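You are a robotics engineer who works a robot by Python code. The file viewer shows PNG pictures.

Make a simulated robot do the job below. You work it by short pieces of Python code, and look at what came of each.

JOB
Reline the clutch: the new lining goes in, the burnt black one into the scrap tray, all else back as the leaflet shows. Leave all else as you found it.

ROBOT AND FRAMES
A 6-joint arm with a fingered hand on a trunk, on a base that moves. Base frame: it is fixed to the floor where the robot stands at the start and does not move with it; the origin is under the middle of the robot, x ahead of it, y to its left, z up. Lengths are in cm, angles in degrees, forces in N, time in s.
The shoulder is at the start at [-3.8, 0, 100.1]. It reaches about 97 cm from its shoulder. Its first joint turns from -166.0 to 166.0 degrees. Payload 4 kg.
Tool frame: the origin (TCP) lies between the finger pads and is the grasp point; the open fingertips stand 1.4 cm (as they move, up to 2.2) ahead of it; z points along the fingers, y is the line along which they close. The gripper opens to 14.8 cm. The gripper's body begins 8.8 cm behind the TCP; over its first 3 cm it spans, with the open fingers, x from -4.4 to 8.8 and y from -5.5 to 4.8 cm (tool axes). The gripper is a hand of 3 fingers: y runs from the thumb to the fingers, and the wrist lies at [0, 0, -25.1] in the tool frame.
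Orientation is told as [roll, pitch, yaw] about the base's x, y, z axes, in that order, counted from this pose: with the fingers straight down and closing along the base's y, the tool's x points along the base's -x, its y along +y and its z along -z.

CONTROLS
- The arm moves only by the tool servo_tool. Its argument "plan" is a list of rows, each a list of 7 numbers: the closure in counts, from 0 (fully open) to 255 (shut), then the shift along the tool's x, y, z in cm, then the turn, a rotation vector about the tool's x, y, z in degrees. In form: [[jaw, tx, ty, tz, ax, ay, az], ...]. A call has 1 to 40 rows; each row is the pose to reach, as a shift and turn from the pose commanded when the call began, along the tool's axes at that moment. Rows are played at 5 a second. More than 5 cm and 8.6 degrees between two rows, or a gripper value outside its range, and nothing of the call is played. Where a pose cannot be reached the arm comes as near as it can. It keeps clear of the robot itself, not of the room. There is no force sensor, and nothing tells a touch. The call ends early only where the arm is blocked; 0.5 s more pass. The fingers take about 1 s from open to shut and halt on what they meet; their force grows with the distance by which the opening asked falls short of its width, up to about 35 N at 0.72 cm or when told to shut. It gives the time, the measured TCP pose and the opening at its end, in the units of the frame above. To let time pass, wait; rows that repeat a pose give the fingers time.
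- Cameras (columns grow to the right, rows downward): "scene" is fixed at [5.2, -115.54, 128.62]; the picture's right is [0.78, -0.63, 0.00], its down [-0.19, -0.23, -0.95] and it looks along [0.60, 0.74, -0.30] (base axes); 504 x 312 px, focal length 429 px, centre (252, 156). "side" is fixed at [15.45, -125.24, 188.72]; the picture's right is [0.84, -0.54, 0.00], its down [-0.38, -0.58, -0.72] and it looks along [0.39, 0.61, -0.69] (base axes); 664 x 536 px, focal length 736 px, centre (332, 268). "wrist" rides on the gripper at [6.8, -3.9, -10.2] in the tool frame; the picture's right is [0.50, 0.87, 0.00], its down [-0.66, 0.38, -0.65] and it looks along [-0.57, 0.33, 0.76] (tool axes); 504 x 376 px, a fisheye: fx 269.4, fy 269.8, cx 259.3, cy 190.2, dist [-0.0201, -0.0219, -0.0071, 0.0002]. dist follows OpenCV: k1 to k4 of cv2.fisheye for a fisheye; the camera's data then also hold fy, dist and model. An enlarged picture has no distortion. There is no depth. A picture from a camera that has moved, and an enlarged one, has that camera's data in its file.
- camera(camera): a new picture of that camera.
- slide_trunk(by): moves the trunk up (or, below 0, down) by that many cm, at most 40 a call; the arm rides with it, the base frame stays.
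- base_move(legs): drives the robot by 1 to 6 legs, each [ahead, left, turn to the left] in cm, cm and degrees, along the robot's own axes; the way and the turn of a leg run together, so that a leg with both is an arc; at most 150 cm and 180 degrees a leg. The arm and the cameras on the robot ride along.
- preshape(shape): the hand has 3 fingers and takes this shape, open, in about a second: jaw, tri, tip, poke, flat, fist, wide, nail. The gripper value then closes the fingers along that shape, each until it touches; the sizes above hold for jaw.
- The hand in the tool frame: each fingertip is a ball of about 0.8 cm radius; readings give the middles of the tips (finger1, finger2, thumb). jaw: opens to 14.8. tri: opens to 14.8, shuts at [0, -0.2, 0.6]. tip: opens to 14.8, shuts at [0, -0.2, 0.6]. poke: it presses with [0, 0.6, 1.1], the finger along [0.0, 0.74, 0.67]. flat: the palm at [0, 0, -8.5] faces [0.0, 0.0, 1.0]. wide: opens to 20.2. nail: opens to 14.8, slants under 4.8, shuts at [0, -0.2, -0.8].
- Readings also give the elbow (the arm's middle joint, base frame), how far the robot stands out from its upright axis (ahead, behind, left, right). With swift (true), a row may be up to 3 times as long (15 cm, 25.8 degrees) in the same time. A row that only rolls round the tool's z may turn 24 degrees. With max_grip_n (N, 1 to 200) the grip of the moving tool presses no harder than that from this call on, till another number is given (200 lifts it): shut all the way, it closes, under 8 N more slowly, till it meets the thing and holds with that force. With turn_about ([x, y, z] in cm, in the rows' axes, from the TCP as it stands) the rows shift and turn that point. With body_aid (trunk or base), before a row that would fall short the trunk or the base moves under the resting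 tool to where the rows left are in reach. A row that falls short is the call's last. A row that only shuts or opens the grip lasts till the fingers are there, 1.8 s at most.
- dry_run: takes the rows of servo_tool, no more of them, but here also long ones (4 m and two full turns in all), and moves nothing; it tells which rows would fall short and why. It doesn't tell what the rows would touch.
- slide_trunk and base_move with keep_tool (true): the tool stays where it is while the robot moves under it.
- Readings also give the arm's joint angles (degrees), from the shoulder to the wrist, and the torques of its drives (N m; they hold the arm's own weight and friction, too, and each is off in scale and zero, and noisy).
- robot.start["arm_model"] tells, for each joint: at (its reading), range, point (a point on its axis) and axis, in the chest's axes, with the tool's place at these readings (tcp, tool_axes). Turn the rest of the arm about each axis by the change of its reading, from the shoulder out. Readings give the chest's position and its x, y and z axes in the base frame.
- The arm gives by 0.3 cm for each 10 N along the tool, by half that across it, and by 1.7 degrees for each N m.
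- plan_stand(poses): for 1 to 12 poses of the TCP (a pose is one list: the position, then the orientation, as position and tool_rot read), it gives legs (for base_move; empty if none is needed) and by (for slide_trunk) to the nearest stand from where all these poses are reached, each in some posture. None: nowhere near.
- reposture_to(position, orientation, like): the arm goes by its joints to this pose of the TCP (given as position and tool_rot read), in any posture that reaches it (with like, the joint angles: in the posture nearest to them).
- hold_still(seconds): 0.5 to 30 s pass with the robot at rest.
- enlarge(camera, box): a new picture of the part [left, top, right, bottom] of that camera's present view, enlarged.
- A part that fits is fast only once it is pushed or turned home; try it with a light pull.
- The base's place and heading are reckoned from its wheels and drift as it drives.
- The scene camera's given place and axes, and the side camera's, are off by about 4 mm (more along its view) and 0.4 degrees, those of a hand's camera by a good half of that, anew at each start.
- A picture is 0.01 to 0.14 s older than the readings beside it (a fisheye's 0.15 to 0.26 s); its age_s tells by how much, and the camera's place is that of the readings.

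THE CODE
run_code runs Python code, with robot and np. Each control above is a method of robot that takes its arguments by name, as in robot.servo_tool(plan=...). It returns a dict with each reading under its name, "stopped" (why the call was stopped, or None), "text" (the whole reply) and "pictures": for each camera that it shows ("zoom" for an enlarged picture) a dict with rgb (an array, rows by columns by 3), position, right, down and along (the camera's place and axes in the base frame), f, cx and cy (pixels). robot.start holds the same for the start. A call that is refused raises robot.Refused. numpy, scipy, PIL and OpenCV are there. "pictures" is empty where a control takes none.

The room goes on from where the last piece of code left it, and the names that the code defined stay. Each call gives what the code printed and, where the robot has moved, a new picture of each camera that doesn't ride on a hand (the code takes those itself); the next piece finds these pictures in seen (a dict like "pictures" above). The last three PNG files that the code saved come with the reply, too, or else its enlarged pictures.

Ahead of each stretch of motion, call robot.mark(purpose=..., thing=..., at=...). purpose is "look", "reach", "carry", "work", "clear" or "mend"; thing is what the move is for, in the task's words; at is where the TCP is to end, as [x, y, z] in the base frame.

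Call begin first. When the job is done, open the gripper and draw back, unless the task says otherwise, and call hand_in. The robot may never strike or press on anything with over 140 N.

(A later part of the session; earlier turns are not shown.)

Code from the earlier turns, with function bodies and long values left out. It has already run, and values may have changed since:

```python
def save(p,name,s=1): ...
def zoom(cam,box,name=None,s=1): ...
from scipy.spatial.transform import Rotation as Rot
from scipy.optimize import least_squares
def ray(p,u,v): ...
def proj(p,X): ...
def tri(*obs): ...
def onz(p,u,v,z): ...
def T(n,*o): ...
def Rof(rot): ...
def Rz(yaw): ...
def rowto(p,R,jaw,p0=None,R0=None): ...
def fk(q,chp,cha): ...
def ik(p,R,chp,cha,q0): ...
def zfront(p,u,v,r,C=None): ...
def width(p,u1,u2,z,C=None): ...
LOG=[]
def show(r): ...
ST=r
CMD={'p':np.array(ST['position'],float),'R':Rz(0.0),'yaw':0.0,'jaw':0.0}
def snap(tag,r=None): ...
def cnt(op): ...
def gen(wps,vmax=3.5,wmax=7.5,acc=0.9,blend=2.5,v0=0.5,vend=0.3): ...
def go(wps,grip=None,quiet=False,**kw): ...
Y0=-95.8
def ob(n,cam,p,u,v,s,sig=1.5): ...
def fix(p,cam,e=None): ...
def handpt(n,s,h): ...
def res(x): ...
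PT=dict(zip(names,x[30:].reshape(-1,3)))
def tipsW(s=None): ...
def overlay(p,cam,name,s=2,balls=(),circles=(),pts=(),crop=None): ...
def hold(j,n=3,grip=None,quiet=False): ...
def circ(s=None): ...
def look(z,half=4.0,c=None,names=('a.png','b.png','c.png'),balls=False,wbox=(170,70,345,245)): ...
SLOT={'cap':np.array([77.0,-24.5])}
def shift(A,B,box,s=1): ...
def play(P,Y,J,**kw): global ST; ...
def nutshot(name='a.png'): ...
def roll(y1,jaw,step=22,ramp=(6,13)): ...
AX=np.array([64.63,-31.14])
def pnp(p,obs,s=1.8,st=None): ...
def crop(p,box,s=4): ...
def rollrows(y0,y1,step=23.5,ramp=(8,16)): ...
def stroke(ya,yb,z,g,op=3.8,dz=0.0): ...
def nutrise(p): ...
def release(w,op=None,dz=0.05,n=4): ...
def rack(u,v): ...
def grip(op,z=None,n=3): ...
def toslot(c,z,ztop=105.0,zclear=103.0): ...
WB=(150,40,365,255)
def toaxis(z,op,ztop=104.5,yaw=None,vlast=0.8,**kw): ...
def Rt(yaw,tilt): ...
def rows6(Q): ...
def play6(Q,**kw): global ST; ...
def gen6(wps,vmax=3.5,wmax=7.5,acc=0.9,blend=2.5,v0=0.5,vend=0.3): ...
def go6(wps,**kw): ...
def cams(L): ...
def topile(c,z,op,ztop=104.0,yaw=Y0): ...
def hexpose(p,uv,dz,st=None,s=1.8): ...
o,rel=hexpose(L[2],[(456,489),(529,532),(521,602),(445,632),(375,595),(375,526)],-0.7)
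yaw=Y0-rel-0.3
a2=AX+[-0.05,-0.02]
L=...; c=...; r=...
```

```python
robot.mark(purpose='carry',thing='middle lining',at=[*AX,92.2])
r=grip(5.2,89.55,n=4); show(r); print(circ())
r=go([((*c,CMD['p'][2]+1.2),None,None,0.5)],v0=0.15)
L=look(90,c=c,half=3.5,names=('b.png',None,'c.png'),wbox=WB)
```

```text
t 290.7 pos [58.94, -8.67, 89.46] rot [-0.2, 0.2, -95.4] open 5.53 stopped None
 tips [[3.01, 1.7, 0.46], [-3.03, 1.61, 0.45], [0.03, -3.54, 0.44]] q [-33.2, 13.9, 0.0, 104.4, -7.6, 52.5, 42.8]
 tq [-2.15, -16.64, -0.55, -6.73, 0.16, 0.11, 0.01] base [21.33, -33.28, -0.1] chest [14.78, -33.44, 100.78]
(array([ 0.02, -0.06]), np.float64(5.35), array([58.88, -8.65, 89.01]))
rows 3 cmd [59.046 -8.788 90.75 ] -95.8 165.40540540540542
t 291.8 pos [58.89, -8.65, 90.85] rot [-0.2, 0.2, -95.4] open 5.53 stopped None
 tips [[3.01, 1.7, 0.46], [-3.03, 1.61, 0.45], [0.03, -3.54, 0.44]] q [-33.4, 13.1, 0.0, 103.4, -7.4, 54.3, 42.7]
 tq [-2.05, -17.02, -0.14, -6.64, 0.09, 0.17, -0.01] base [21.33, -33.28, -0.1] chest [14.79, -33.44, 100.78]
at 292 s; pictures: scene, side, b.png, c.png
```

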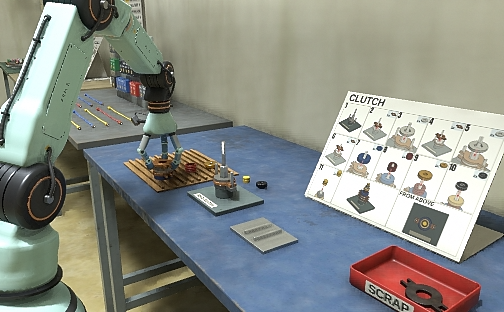

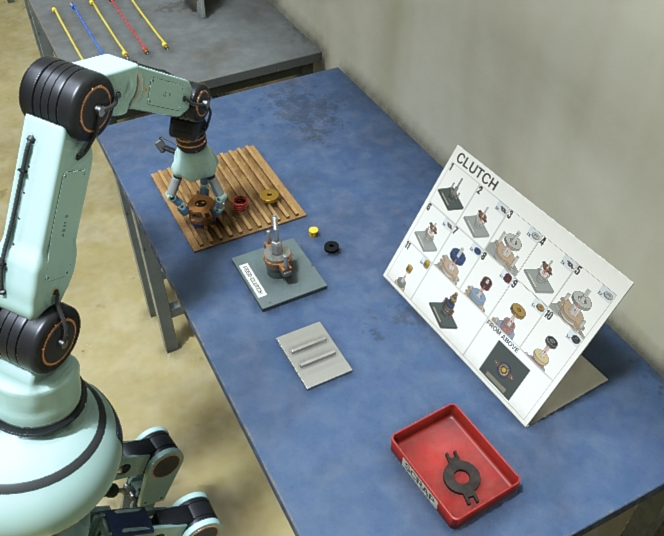

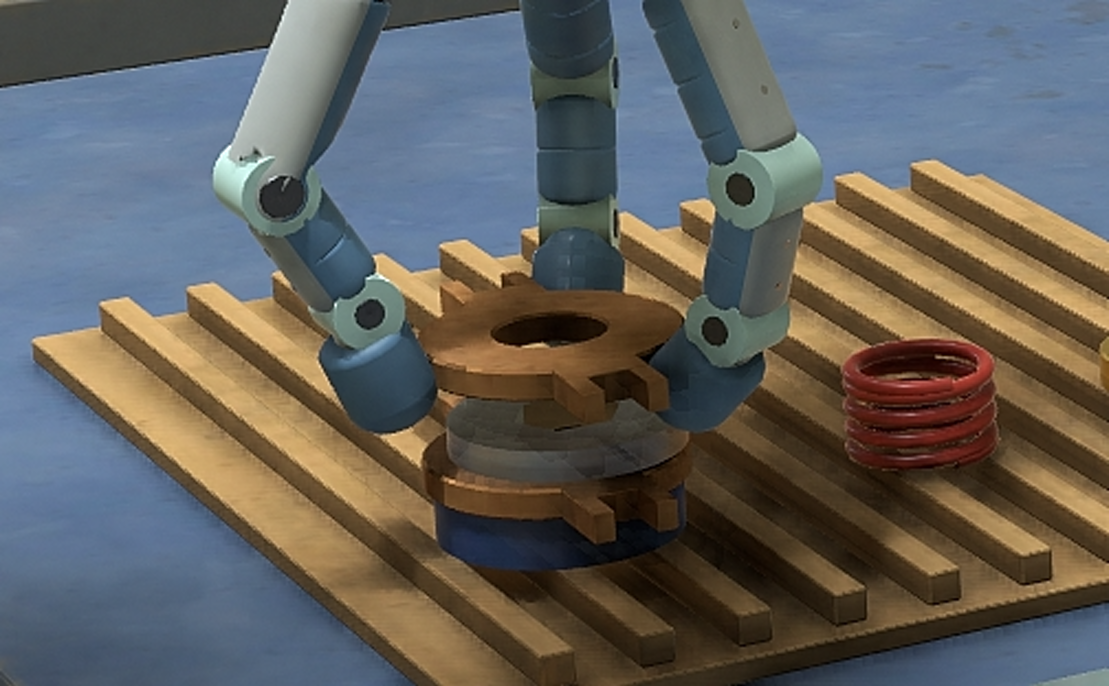

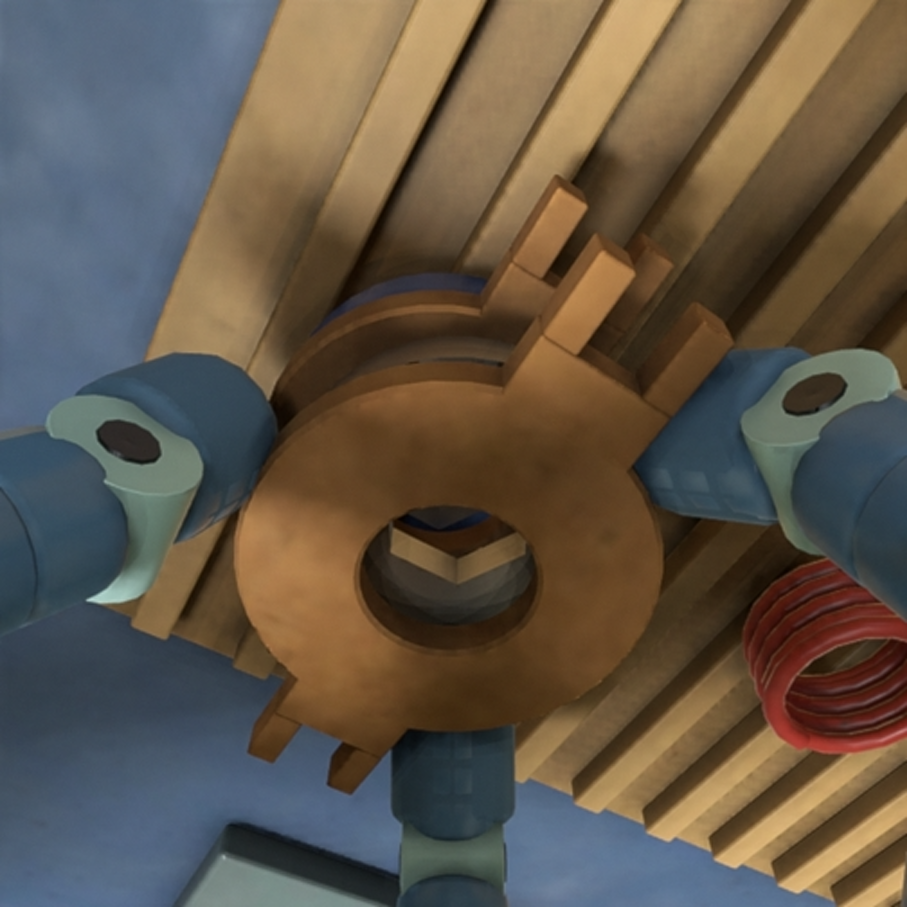

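```python
def linpose(p,uv,st=None,s=1.8):
    st=ST if st is None else st
    q=fix(p,'wrist'); t=np.array(st['position']); M=np.array([[-.935,4.64,0],[.935,4.64,0],[-.935,-4.64,0],[.935,-4.64,0]])
    def f(x):
        Rr=Rot.from_euler('xyz',[x[4],x[5],x[3]],degrees=True).as_matrix()
        return np.r_[(proj(q,t+x[:3]+M@Rr.T)*s-np.array(uv)).ravel()/1.5,x[4:]/0.7,(x[2]+0.45)/0.15]
    so=least_squares(f,[0,0,-0.5,-6,0,0]); x=so.x
    rel=x[3]-(st['tool_rot'][2]+90)
    print('lining rel',x[:3],'turn vs hand',round(rel,2),'tilt',x[4:],'res',np.abs(so.fun).max().round(1))
    return x[:3],rel
o,rel=linpose(L[2],[(603,249),(734,343),(248,752),(353,794)])
yaw=-95.86-0.35-rel
a2=AX-o[:2]+[-0.05,-0.03]; print(a2,yaw)
def toaxis2(a,z,yaw,ztop=105,vlast=0.7):
    p=CMD['p']; c=p[:2]; d=(c-a)/np.linalg.norm(c-a)
    return go([((*c,p[2]+2),None,None),((*c,p[2]+8),None,None),((*(a+7*d),ztop),yaw,None),((*a,ztop),yaw,None),((*a,z+1.2),yaw,None),((*a,z),yaw,None,vlast)],blend=4)
r=toaxis2(a2,95.5,yaw)
L=look(94,half=3.0,names=('a.png','b.png','c.png'),wbox=WB)
```

```text
lining rel [ 0.039 -0.026 -0.288] turn vs hand -2.33 tilt [ 0.051 -0.361] res 1.1
[ 64.541 -31.144] -93.88402124590402
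rows 19 cmd [ 64.541 -31.144  95.5  ] -93.88402124590402 165.40540540540542
t 295.8 pos [64.52, -31.09, 95.56] rot [-0.1, -0.1, -93.7] open 5.5 stopped None
 tips [[3.01, 1.7, 0.46], [-3.03, 1.61, 0.45], [-0.03, -3.54, 0.62]] q [-3.1, 6.3, 0.0, 102.4, -0.8, 60.1, 7.3]
 tq [-0.8, -16.1, -0.45, -7.15, 0.06, 0.09, 0.01] base [21.32, -33.28, -0.1] chest [14.79, -33.44, 100.78]
at 296 s; pictures: scene, side, a.png, b.png, c.png
```

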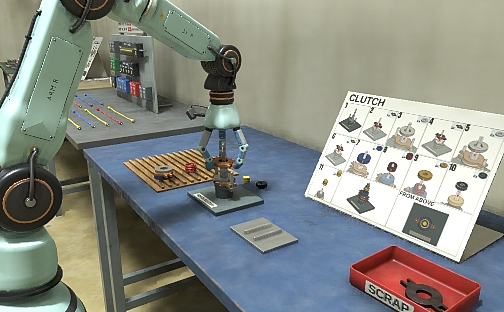

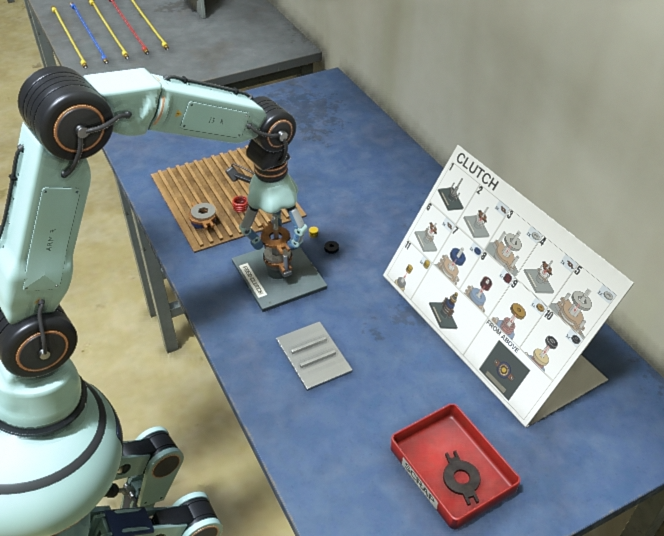

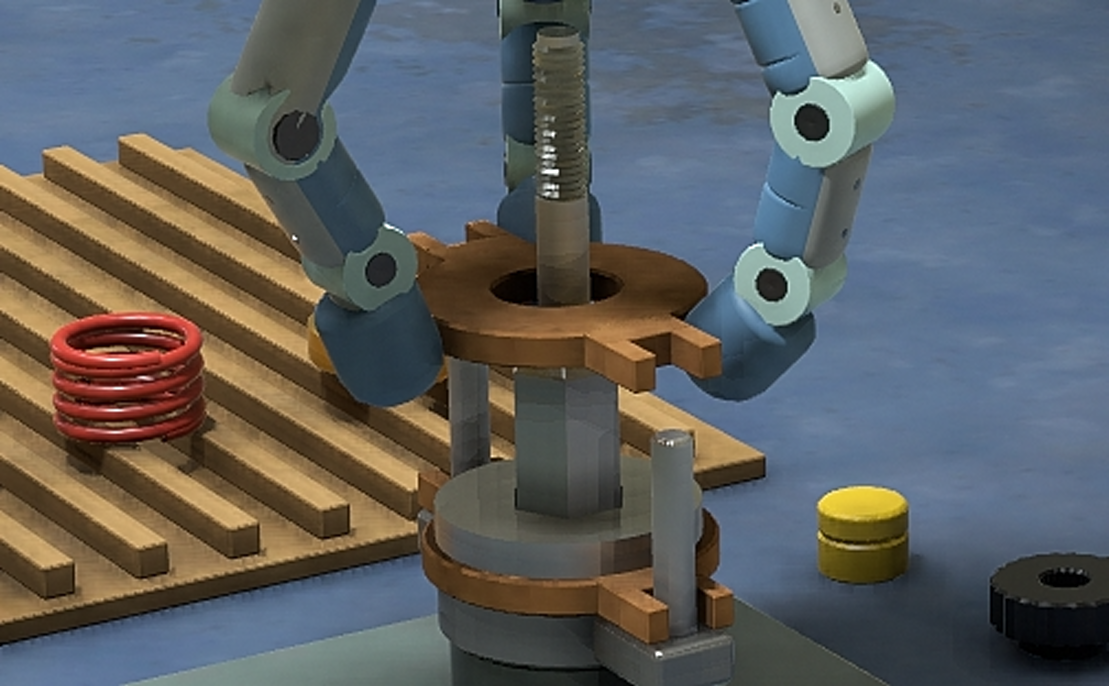

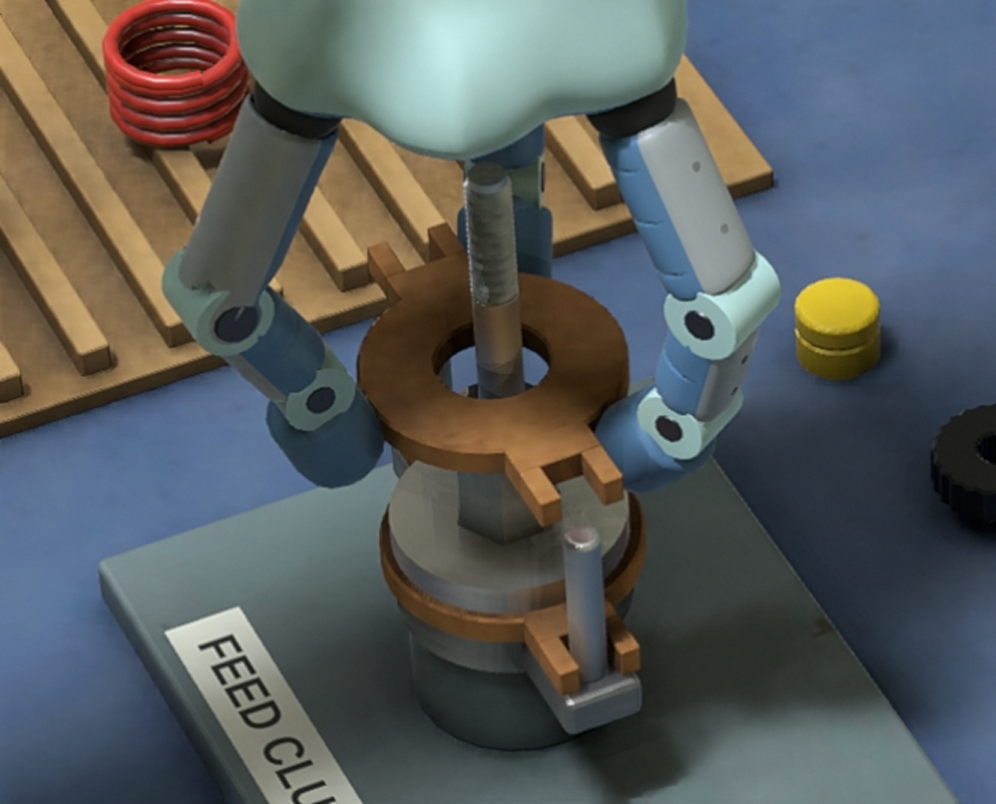

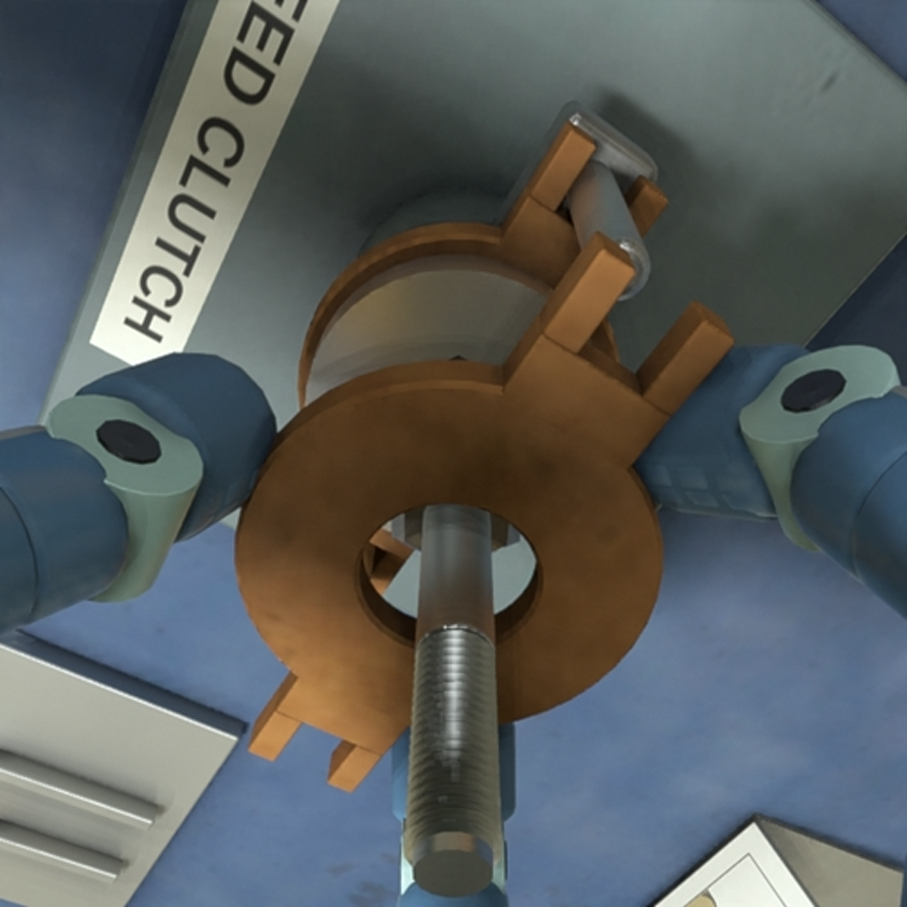

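```python
import inspect
robot.mark(purpose="carry",thing="middle lining",at=[64.65,-31.18,92.0])
r=go([((64.65,-31.18,94.9),None,None,0.5),((64.65,-31.18,93.6),None,None,0.45)],blend=0.5,vend=0.3)
print(circ())
L=look(92.8,4.5,wbox=WB)
```

```text
rows 5 cmd [ 64.65 -31.18  93.6 ] -93.88402124590402 165.40540540540542
t 297.3 pos [64.61, -31.09, 93.67] rot [0.0, -0.1, -93.7] open 5.51 stopped None
 tips [[3.01, 1.7, 0.46], [-3.03, 1.61, 0.45], [-0.03, -3.54, 0.62]] q [-3.1, 7.8, 0.0, 103.8, -0.9, 57.2, 7.3]
 tq [-0.67, -15.55, -0.07, -6.29, 0.14, 0.11, 0.09] base [21.33, -33.28, -0.1] chest [14.78, -33.44, 100.78]
(array([ 0.02, -0.06]), np.float64(5.35), array([ 64.55, -31.07,  93.16]))
at 297 s; pictures: scene, side, a.png, b.png, c.png
```

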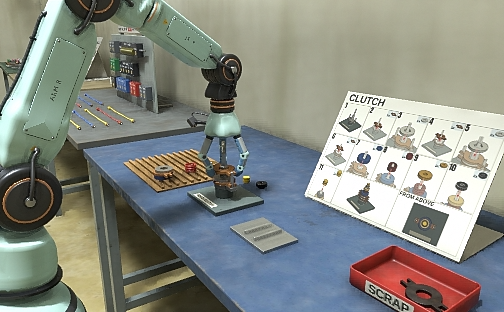

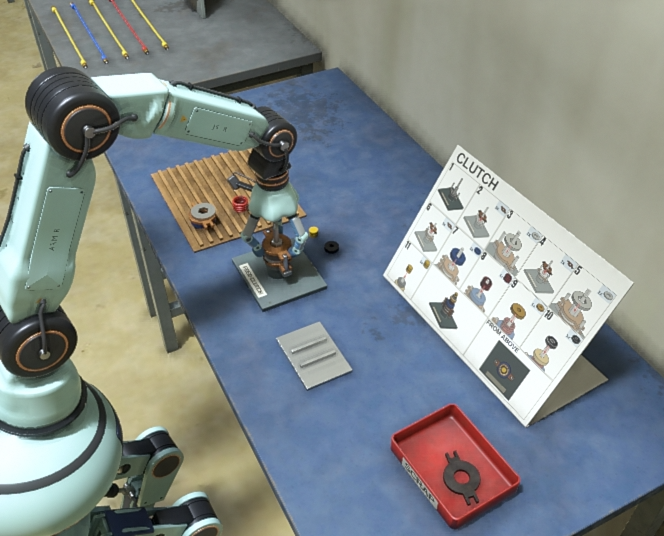

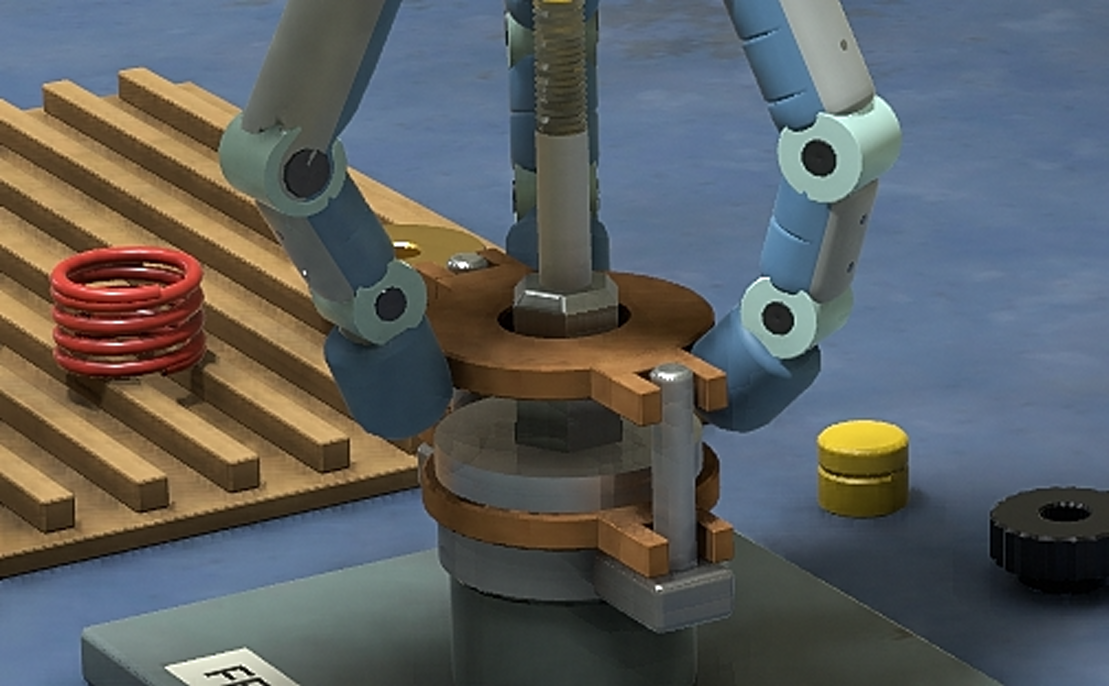

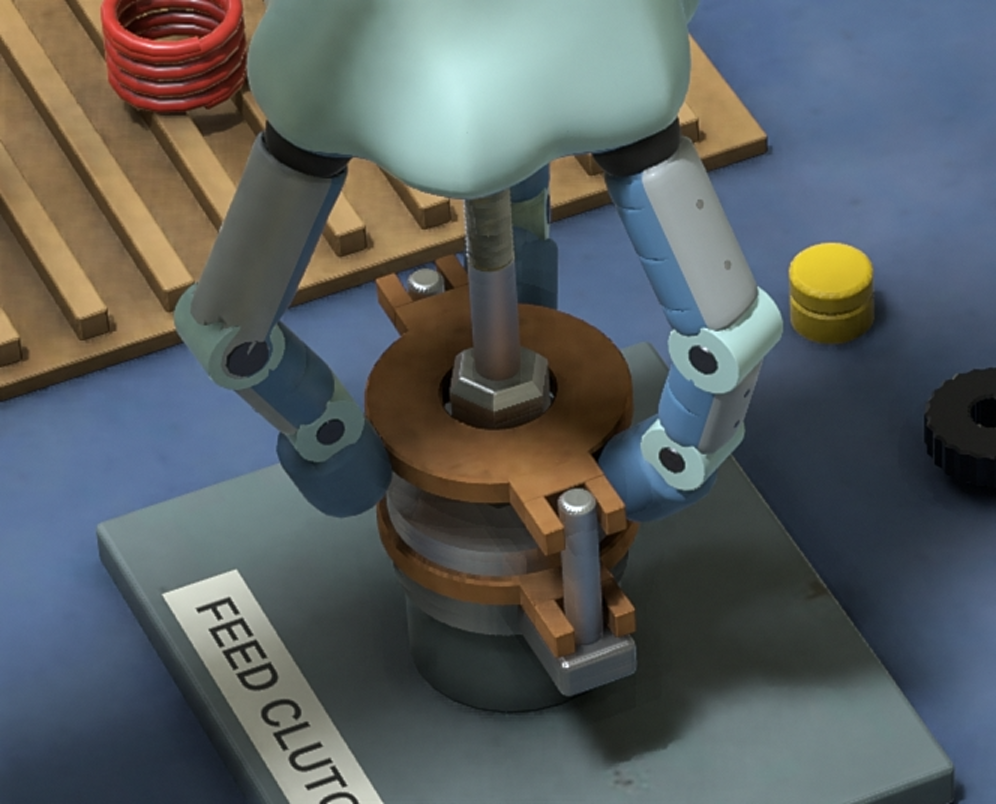

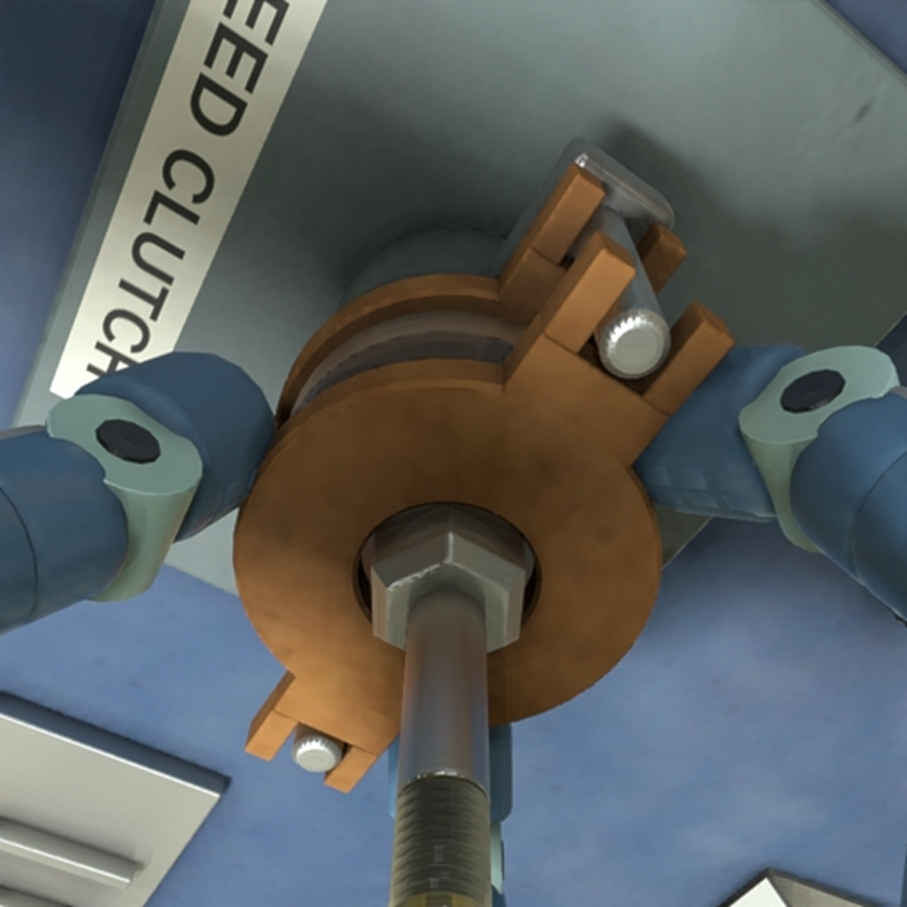

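```python
r=go([((64.65,-31.18,92.4),None,None,0.6),((64.65,-31.18,91.98),None,None,0.3)],blend=0.3,vend=0.15)
robot.mark(purpose="clear",thing="middle lining",at=[64.65,-31.18,92.1])
r=release(5.88,7.2,dz=0.1); show(r)
L=look(91.8,4.5,wbox=WB)
```

```text
rows 4 cmd [ 64.65 -31.18  91.98] -93.88402124590402 165.40540540540542
t 298.5 pos [64.67, -31.09, 91.92] rot [-0.1, -0.1, -93.7] open 5.51 stopped None
 tips [[3.01, 1.7, 0.46], [-3.03, 1.61, 0.45], [-0.03, -3.54, 0.62]] q [-3.1, 9.0, 0.0, 105.0, -0.9, 54.8, 7.3]
 tq [-0.71, -15.58, -0.26, -6.75, 0.12, 0.14, 0.07] base [21.32, -33.28, -0.1] chest [14.78, -33.44, 100.78]
t 300.4 pos [64.5, -31.08, 92.04] rot [0.0, -0.1, -93.7] open 7.19 stopped None
 tips [[3.83, 2.15, 0.61], [-3.67, 2.05, 0.45], [-0.02, -4.27, 0.52]] q [-3.1, 8.8, 0.0, 105.1, -0.9, 54.9, 7.3]
 tq [-0.64, -15.55, -0.31, -6.83, 0.09, 0.26, 0.07] base [21.32, -33.28, -0.1] chest [14.78, -33.44, 100.78]
at 300 s; pictures: scene, side, a.png, b.png, c.png
```

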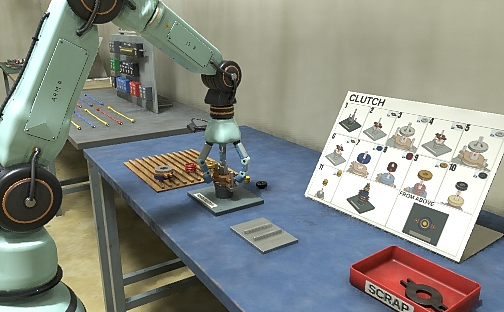

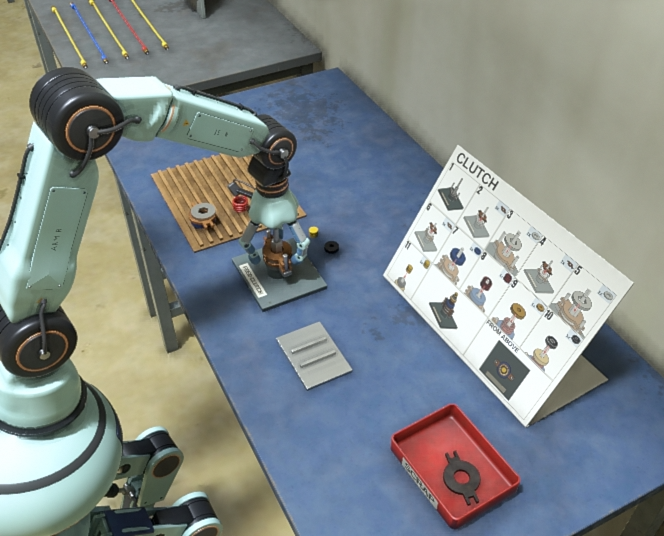

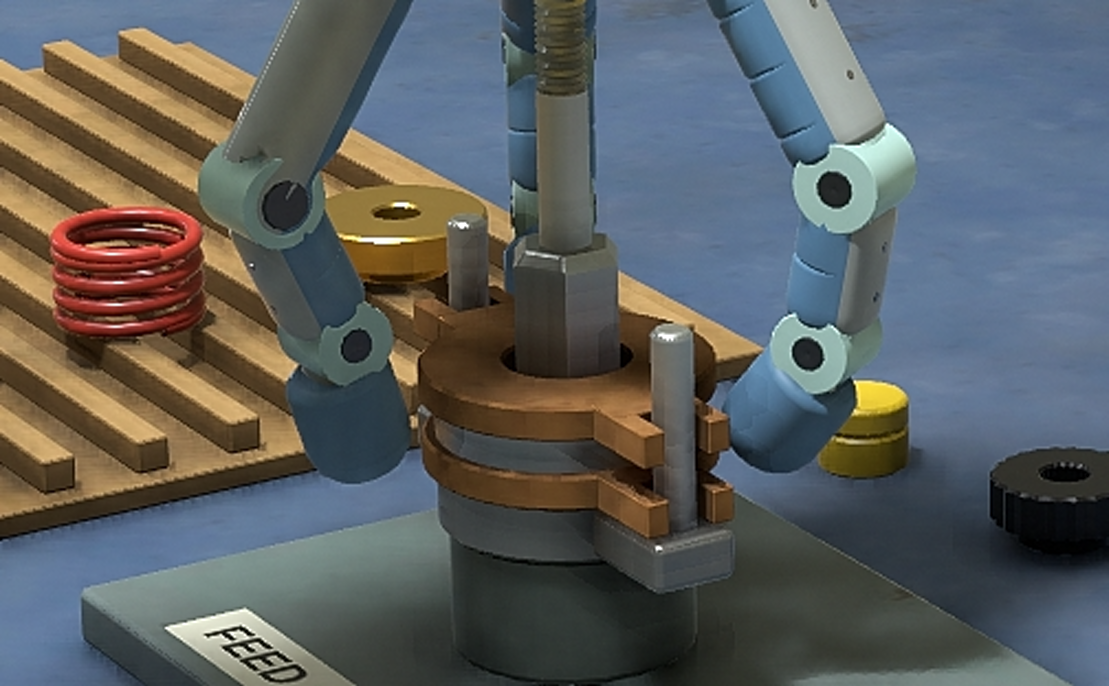

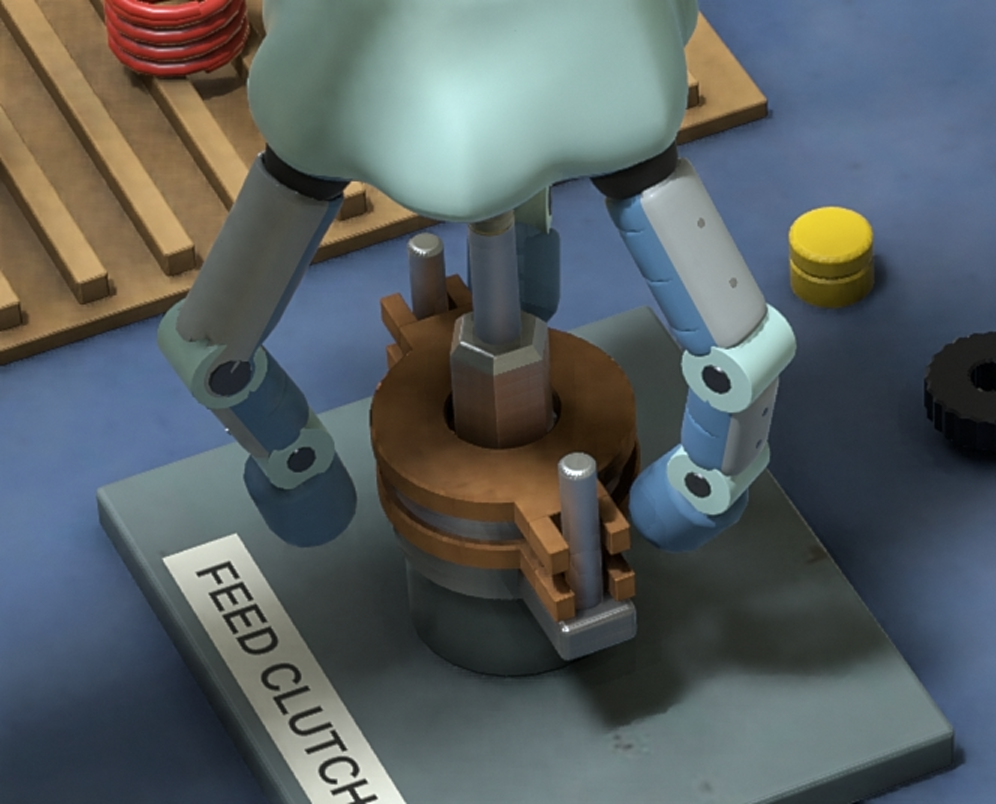

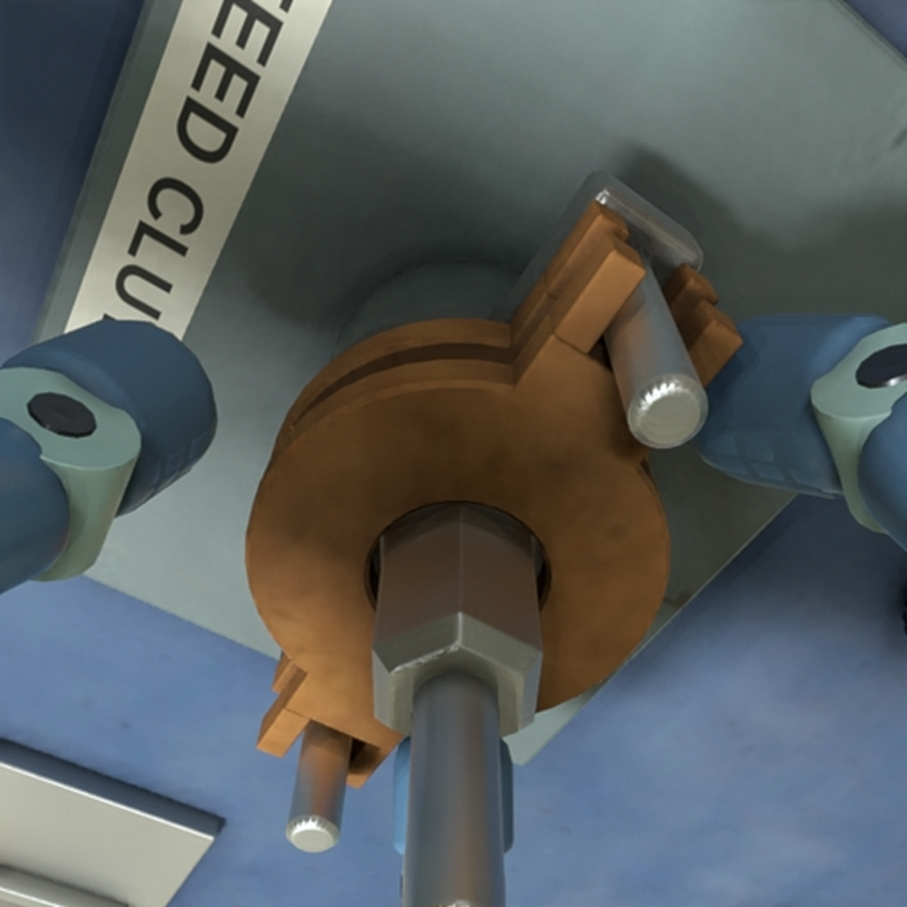

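```python
print(SLOT, PT)
L=look(88,4.0,c=np.array(SLOT['stack']),names=('a.png','b.png',None))
```

```text
{'cap': array([ 77. , -24.5]), 'nut': array([ 77.5, -31. ]), 'washer': array([ 74.427, -10.351]), 'spring': array([67.83 , -9.681]), 'stack': array([59.046, -8.788])} {'rack FL': array([56.094, 14.209, 85.079]), 'rack FR': array([ 53.128, -15.597,  85.074]), 'rack BR': array([ 78.995, -18.262,  85.072]), 'rack BL': array([82.073, 11.611, 85.078]), 'slat0 R': array([ 55.045, -15.418,  85.893]), 'slat0 L': array([58.07 , 13.618, 85.899]), 'slat10 L': array([80.088, 11.324, 85.898]), 'slat6 R': array([ 68.3  , -16.71 ,  85.899]), 'card FL': array([ 55.503, -45.903,  85.377]), 'card FR': array([ 54.2  , -58.773,  85.377]), 'card BR': array([ 63.094, -59.665,  85.389]), 'card BL': array([ 64.409, -46.762,  85.38 ]), 'new c': array([ 59.297, -52.752,  86.911]), 'new p1': array([ 57.913, -57.26 ,  86.917]), 'new p2': array([ 59.733, -57.458,  86.9  ]), 'new p3': array([ 58.844, -48.101,  86.921]), 'new p4': array([ 60.689, -48.289,  86.901]), 'lab1': array([ 58.563, -25.384,  85.842]), 'lab2': array([ 60.377, -25.555,  85.826]), 'lab3': array([ 59.352, -35.581,  85.856]), 'lab4': array([ 57.565, -35.41 ,  85.841]), 'cap': array([ 64.579, -31.005, 101.046]), 'pinS': array([ 64.155, -35.038,  93.461]), 'slat10 R': array([ 77.024, -17.541,  85.898]), 'pinN': array([ 64.976, -27.035,  93.461]), 'shaft': array([ 64.57, -31.03, 100.33])}
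at 300 s; pictures: a.png, b.png
```

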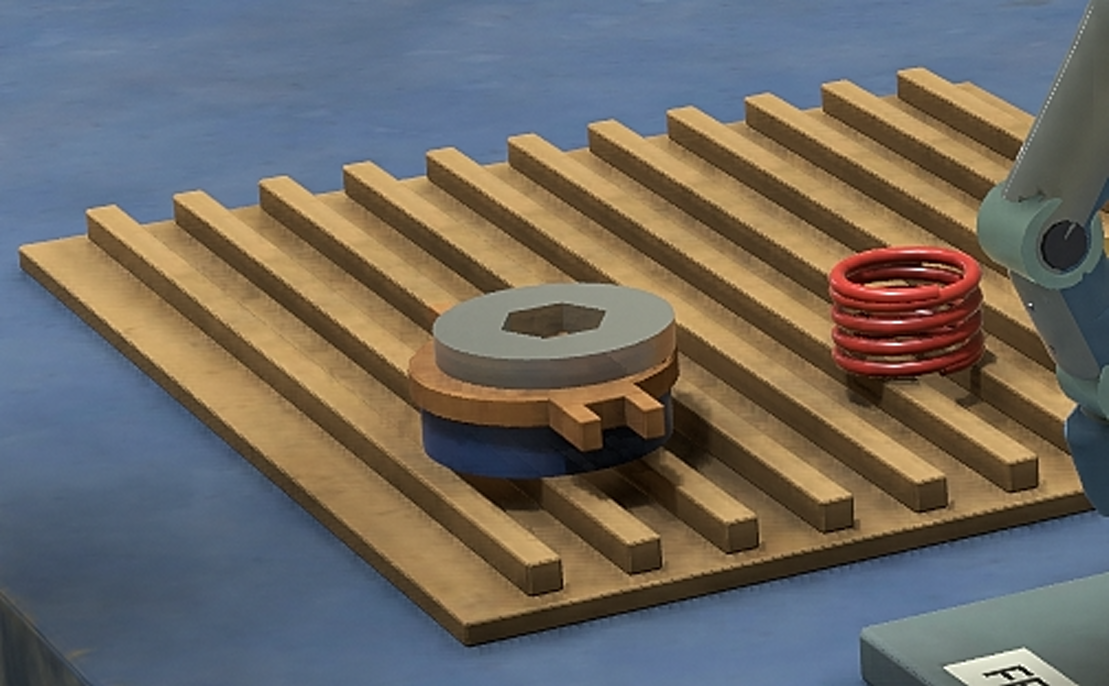

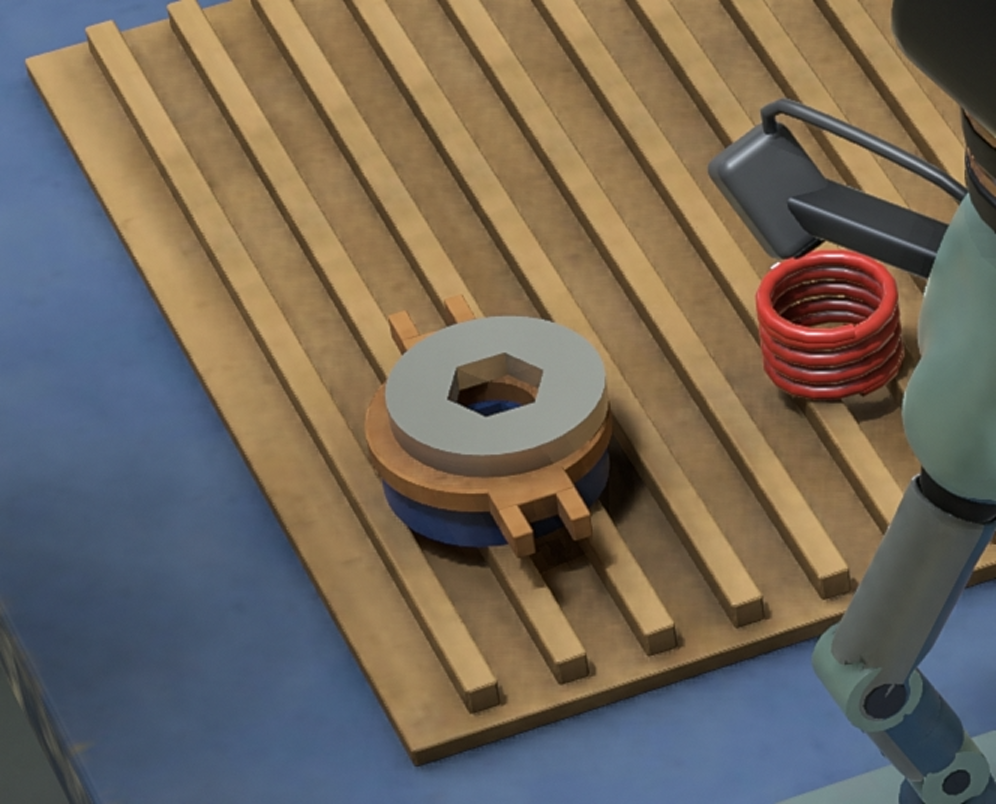

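```python
q=fix(L[1],'side')
uv=[(505,352),(543,368),(536,399),(487,416),(447,400),(456,368)]
X=np.array([onz(q,u/1.5,v/1.5,88.6) for u,v in uv]); c=X.mean(0); d=X[:,:2]-c[:2]
print(c, np.degrees(np.angle(np.exp(6j*np.arctan2(d[:,1],d[:,0])).mean())/6), np.linalg.norm(d,axis=1))
q=fix(L[0],'scene')
uv=[(562,303),(605,310),(599,327),(544,338),(502,329),(511,312)]
X=np.array([onz(q,u/2.2,v/2.2,88.6) for u,v in uv]); c=X.mean(0); d=X[:,:2]-c[:2]
print(c, np.degrees(np.angle(np.exp(6j*np.arctan2(d[:,1],d[:,0])).mean())/6), np.linalg.norm(d,axis=1))
for e in LOG[-16:]:
    print(e[0].round(2),round(e[1],1),round(14.8*(1-e[2]/255),2),e[3]['position'],e[3]['opening'])
```

```text
[59.053 -8.626 88.6  ] -4.0968535534994635 [1.201 1.215 1.179 1.206 1.245 1.184]
[59.039 -8.634 88.6  ] -6.258158764587432 [1.15  1.199 1.197 1.229 1.189 1.183]
[ 64.63 -31.14  95.6 ] -95.8 5.2 [64.72, -31.04, 95.56] 5.6
[ 64.55 -31.19  91.9 ] -95.2 5.2 [64.67, -31.07, 91.86] 5.6
[ 64.55 -31.19  91.9 ] -95.2 7.2 [64.66, -31.07, 91.9] 7.17
[59.05 -8.79 90.65] -95.8 6.5 [58.81, -8.67, 90.7] 6.57
[59.05 -8.79 90.65] -95.8 4.55 [58.82, -8.72, 90.76] 5.14
[59.05 -8.79 91.85] -95.8 4.55 [58.97, -8.59, 91.8] 5.03
[ 64.63 -31.14  96.  ] -92.7 4.55 [64.61, -31.01, 95.94] 4.88
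[ 64.58 -31.16  91.85] -92.7 4.55 [64.61, -30.94, 92.11] 4.93
[ 64.58 -31.16  92.  ] -92.7 6.6 [64.51, -30.95, 91.95] 6.61
[59.05 -8.79 89.65] -95.8 7.2 [58.95, -8.62, 89.69] 7.17
[59.05 -8.79 89.55] -95.8 5.2 [58.94, -8.67, 89.46] 5.53
[59.05 -8.79 90.75] -95.8 5.2 [58.89, -8.65, 90.85] 5.53
[ 64.54 -31.14  95.5 ] -93.9 5.2 [64.52, -31.09, 95.56] 5.5
[ 64.65 -31.18  93.6 ] -93.9 5.2 [64.61, -31.09, 93.67] 5.51
[ 64.65 -31.18  91.98] -93.9 5.2 [64.67, -31.09, 91.92] 5.51
[ 64.65 -31.18  92.08] -93.9 7.2 [64.5, -31.08, 92.04] 7.19
at 300 s; pictures: none, as the robot has not moved
```

```python
c=np.array([59.14,-8.78])
robot.mark(purpose="reach",thing="second steel disc",at=[*c,89.25])
r=topile(c,89.25,6.5)
r=grip(4.55); show(r); print(circ())
robot.mark(purpose="carry",thing="second steel disc",at=[*AX,93.2])
r=go([((*c,90.45),None,None,0.5)])
L=look(89.5,4.0,c=c,wbox=WB)
```

```text
rows 20 cmd [59.14 -8.78 89.25] -95.8 143.00675675675677
t 304.7 pos [59.0, -8.71, 89.28] rot [-0.1, -0.1, -95.7] open 6.56 stopped None
 tips [[3.56, 2.05, 0.57], [-3.46, 1.98, 0.58], [0.0, -4.11, 0.58]] q [-33.3, 14.3, 0.0, 104.4, -8.0, 52.2, 43.6]
 tq [-1.84, -16.96, -0.3, -6.17, 0.01, 0.06, 0.08] base [21.33, -33.28, -0.1] chest [14.79, -33.44, 100.78]
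t 306.0 pos [59.06, -8.74, 89.35] rot [-0.1, -0.1, -95.7] open 5.16 stopped None
 tips [[2.7, 1.51, 0.55], [-2.91, 1.59, 0.53], [-0.04, -3.24, 0.5]] q [-33.3, 14.2, 0.0, 104.3, -8.0, 52.4, 43.6]
 tq [-1.76, -15.5, -0.14, -5.48, 0.03, 0.2, 0.09] base [21.33, -33.28, -0.1] chest [14.77, -33.45, 100.78]
(array([-0.13, -0.02]), np.float64(4.83), array([59.02, -8.87, 88.82]))
rows 3 cmd [59.14 -8.78 90.45] -95.8 176.6047297297297
t 307.0 pos [59.05, -8.63, 90.47] rot [-0.1, -0.1, -95.7] open 4.97 stopped None
 tips [[2.57, 1.48, 0.56], [-2.91, 1.59, 0.53], [0.0, -3.09, 0.53]] q [-33.4, 13.5, 0.0, 103.4, -7.8, 54.1, 43.4]
 tq [-2.38, -17.39, -0.26, -6.93, 0.05, 0.14, 0.02] base [21.33, -33.28, -0.1] chest [14.79, -33.44, 100.78]
at 307 s; pictures: scene, side, a.png, b.png, c.png
```

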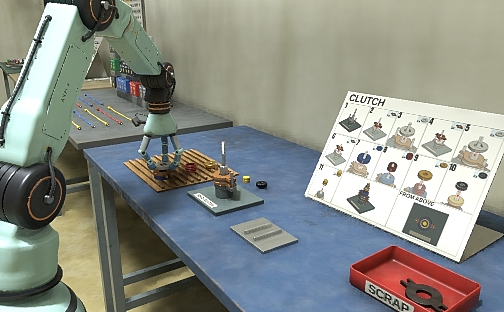

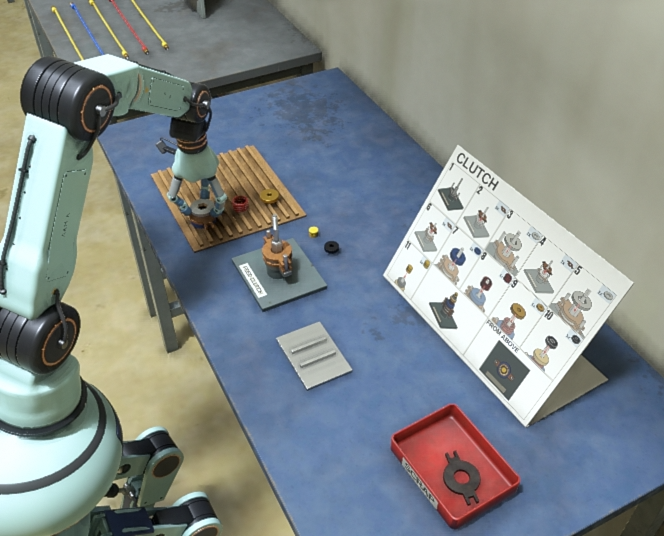

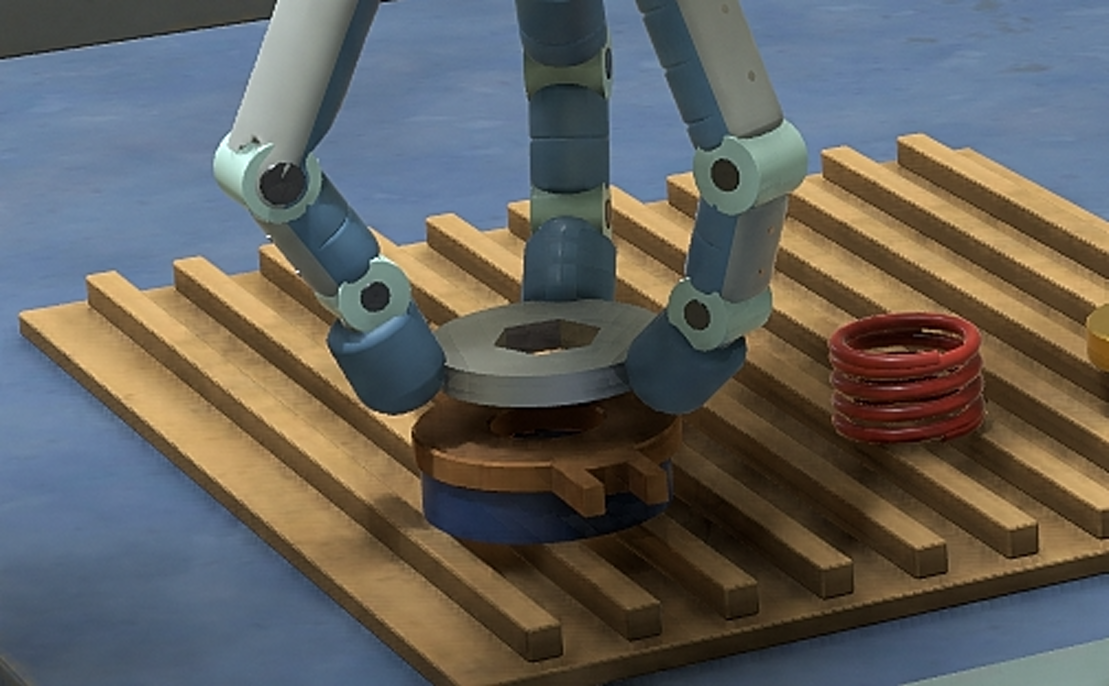

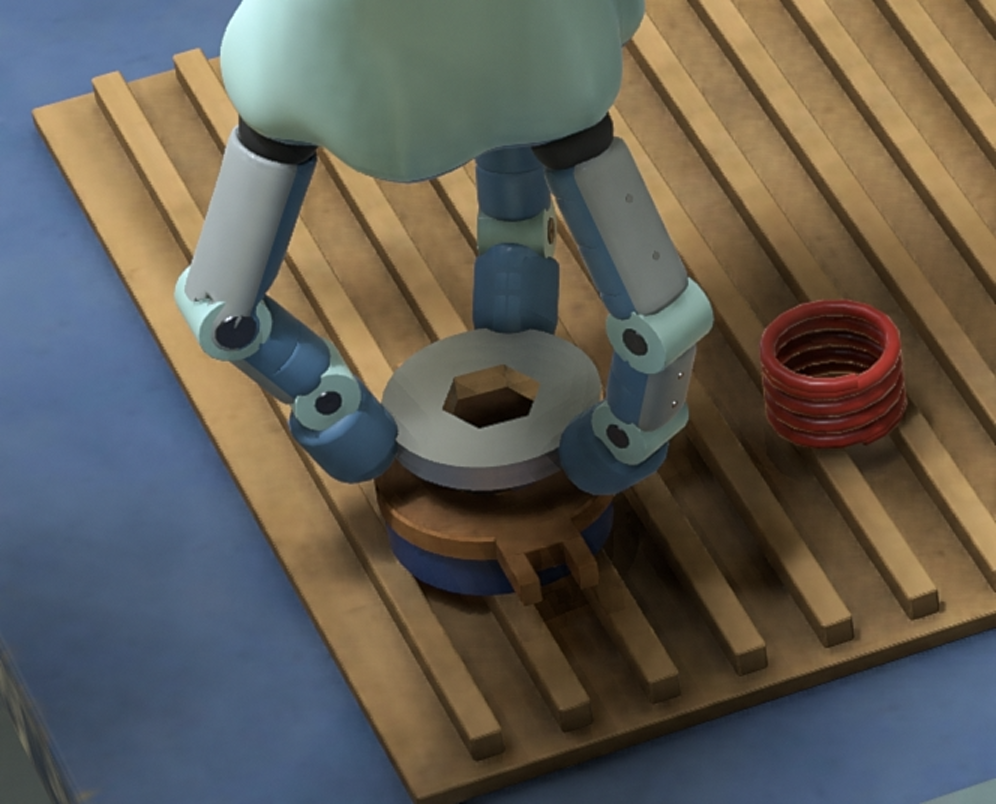

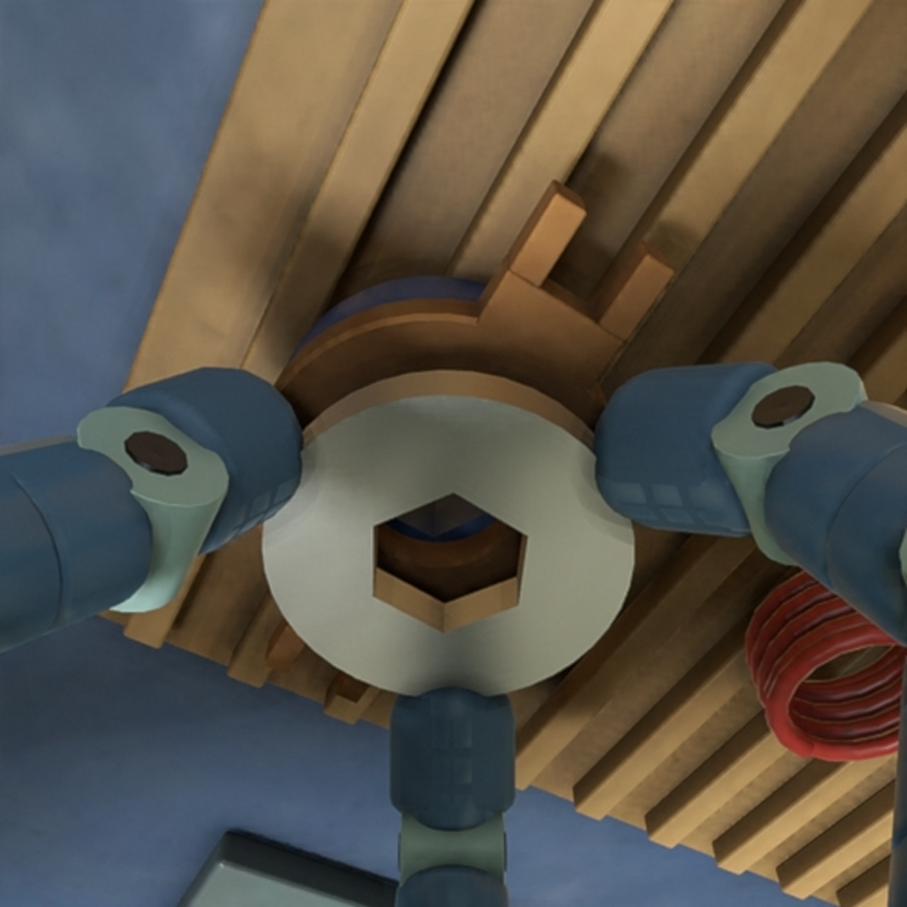

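```python
uvw=[(453,493),(528,535),(518,604),(444,632),(373,596),(374,526)]
off,rel=hexpose(L[2],uvw,-0.7)
uvs=[(499,364),(539,381),(531,412),(482,427),(443,410),(452,379)]
uvc=[(554,319),(599,327),(591,345),(536,355),(493,346),(503,328)]
ms=np.mean(uvs,0); mc=np.mean(uvc,0)
for z in (89.6,89.7,89.8):
    print(z,onz(fix(L[1],'side'),*(ms/1.5),z),onz(fix(L[0],'scene'),*(mc/2.2),z), np.mean([onz(fix(L[2],'wrist'),u/1.8,v/1.8,z) for u,v in uvw],0))
```

```text
centre rel [ 0.022 -0.212] hex turn vs hand -3.9 radii [1.217 1.237 1.228 1.226 1.233 1.229]
89.6 [59.053 -8.397 89.6  ] [59.153 -8.187 89.6  ] [59.12  -8.956 89.6  ]
89.7 [59.008 -8.515 89.7  ] [59.015 -8.463 89.7  ] [59.092 -8.889 89.7  ]
89.8 [58.964 -8.633 89.8  ] [58.876 -8.739 89.8  ] [59.064 -8.822 89.8  ]
at 307 s; pictures: none, as the robot has not moved
```

```python
a=np.array([64.60,-31.02])
r=toaxis2(a,96.0,-92.2)
L=look(94.8,4.0,wbox=WB)
```

```text
rows 19 cmd [ 64.6  -31.02  96.  ] -92.2 176.6047297297297
t 311.3 pos [64.53, -30.82, 95.83] rot [-0.2, 0.2, -92.1] open 4.88 stopped None
 tips [[2.54, 1.64, 0.48], [-2.68, 1.62, 0.5], [0.0, -3.09, 0.53]] q [-3.2, 6.4, 0.0, 101.7, -0.5, 60.7, 5.5]
 tq [-0.2, -16.14, -0.19, -6.93, 0.16, 0.03, -0.04] base [21.33, -33.28, -0.1] chest [14.79, -33.44, 100.78]
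at 311 s; pictures: scene, side, a.png, b.png, c.png
```

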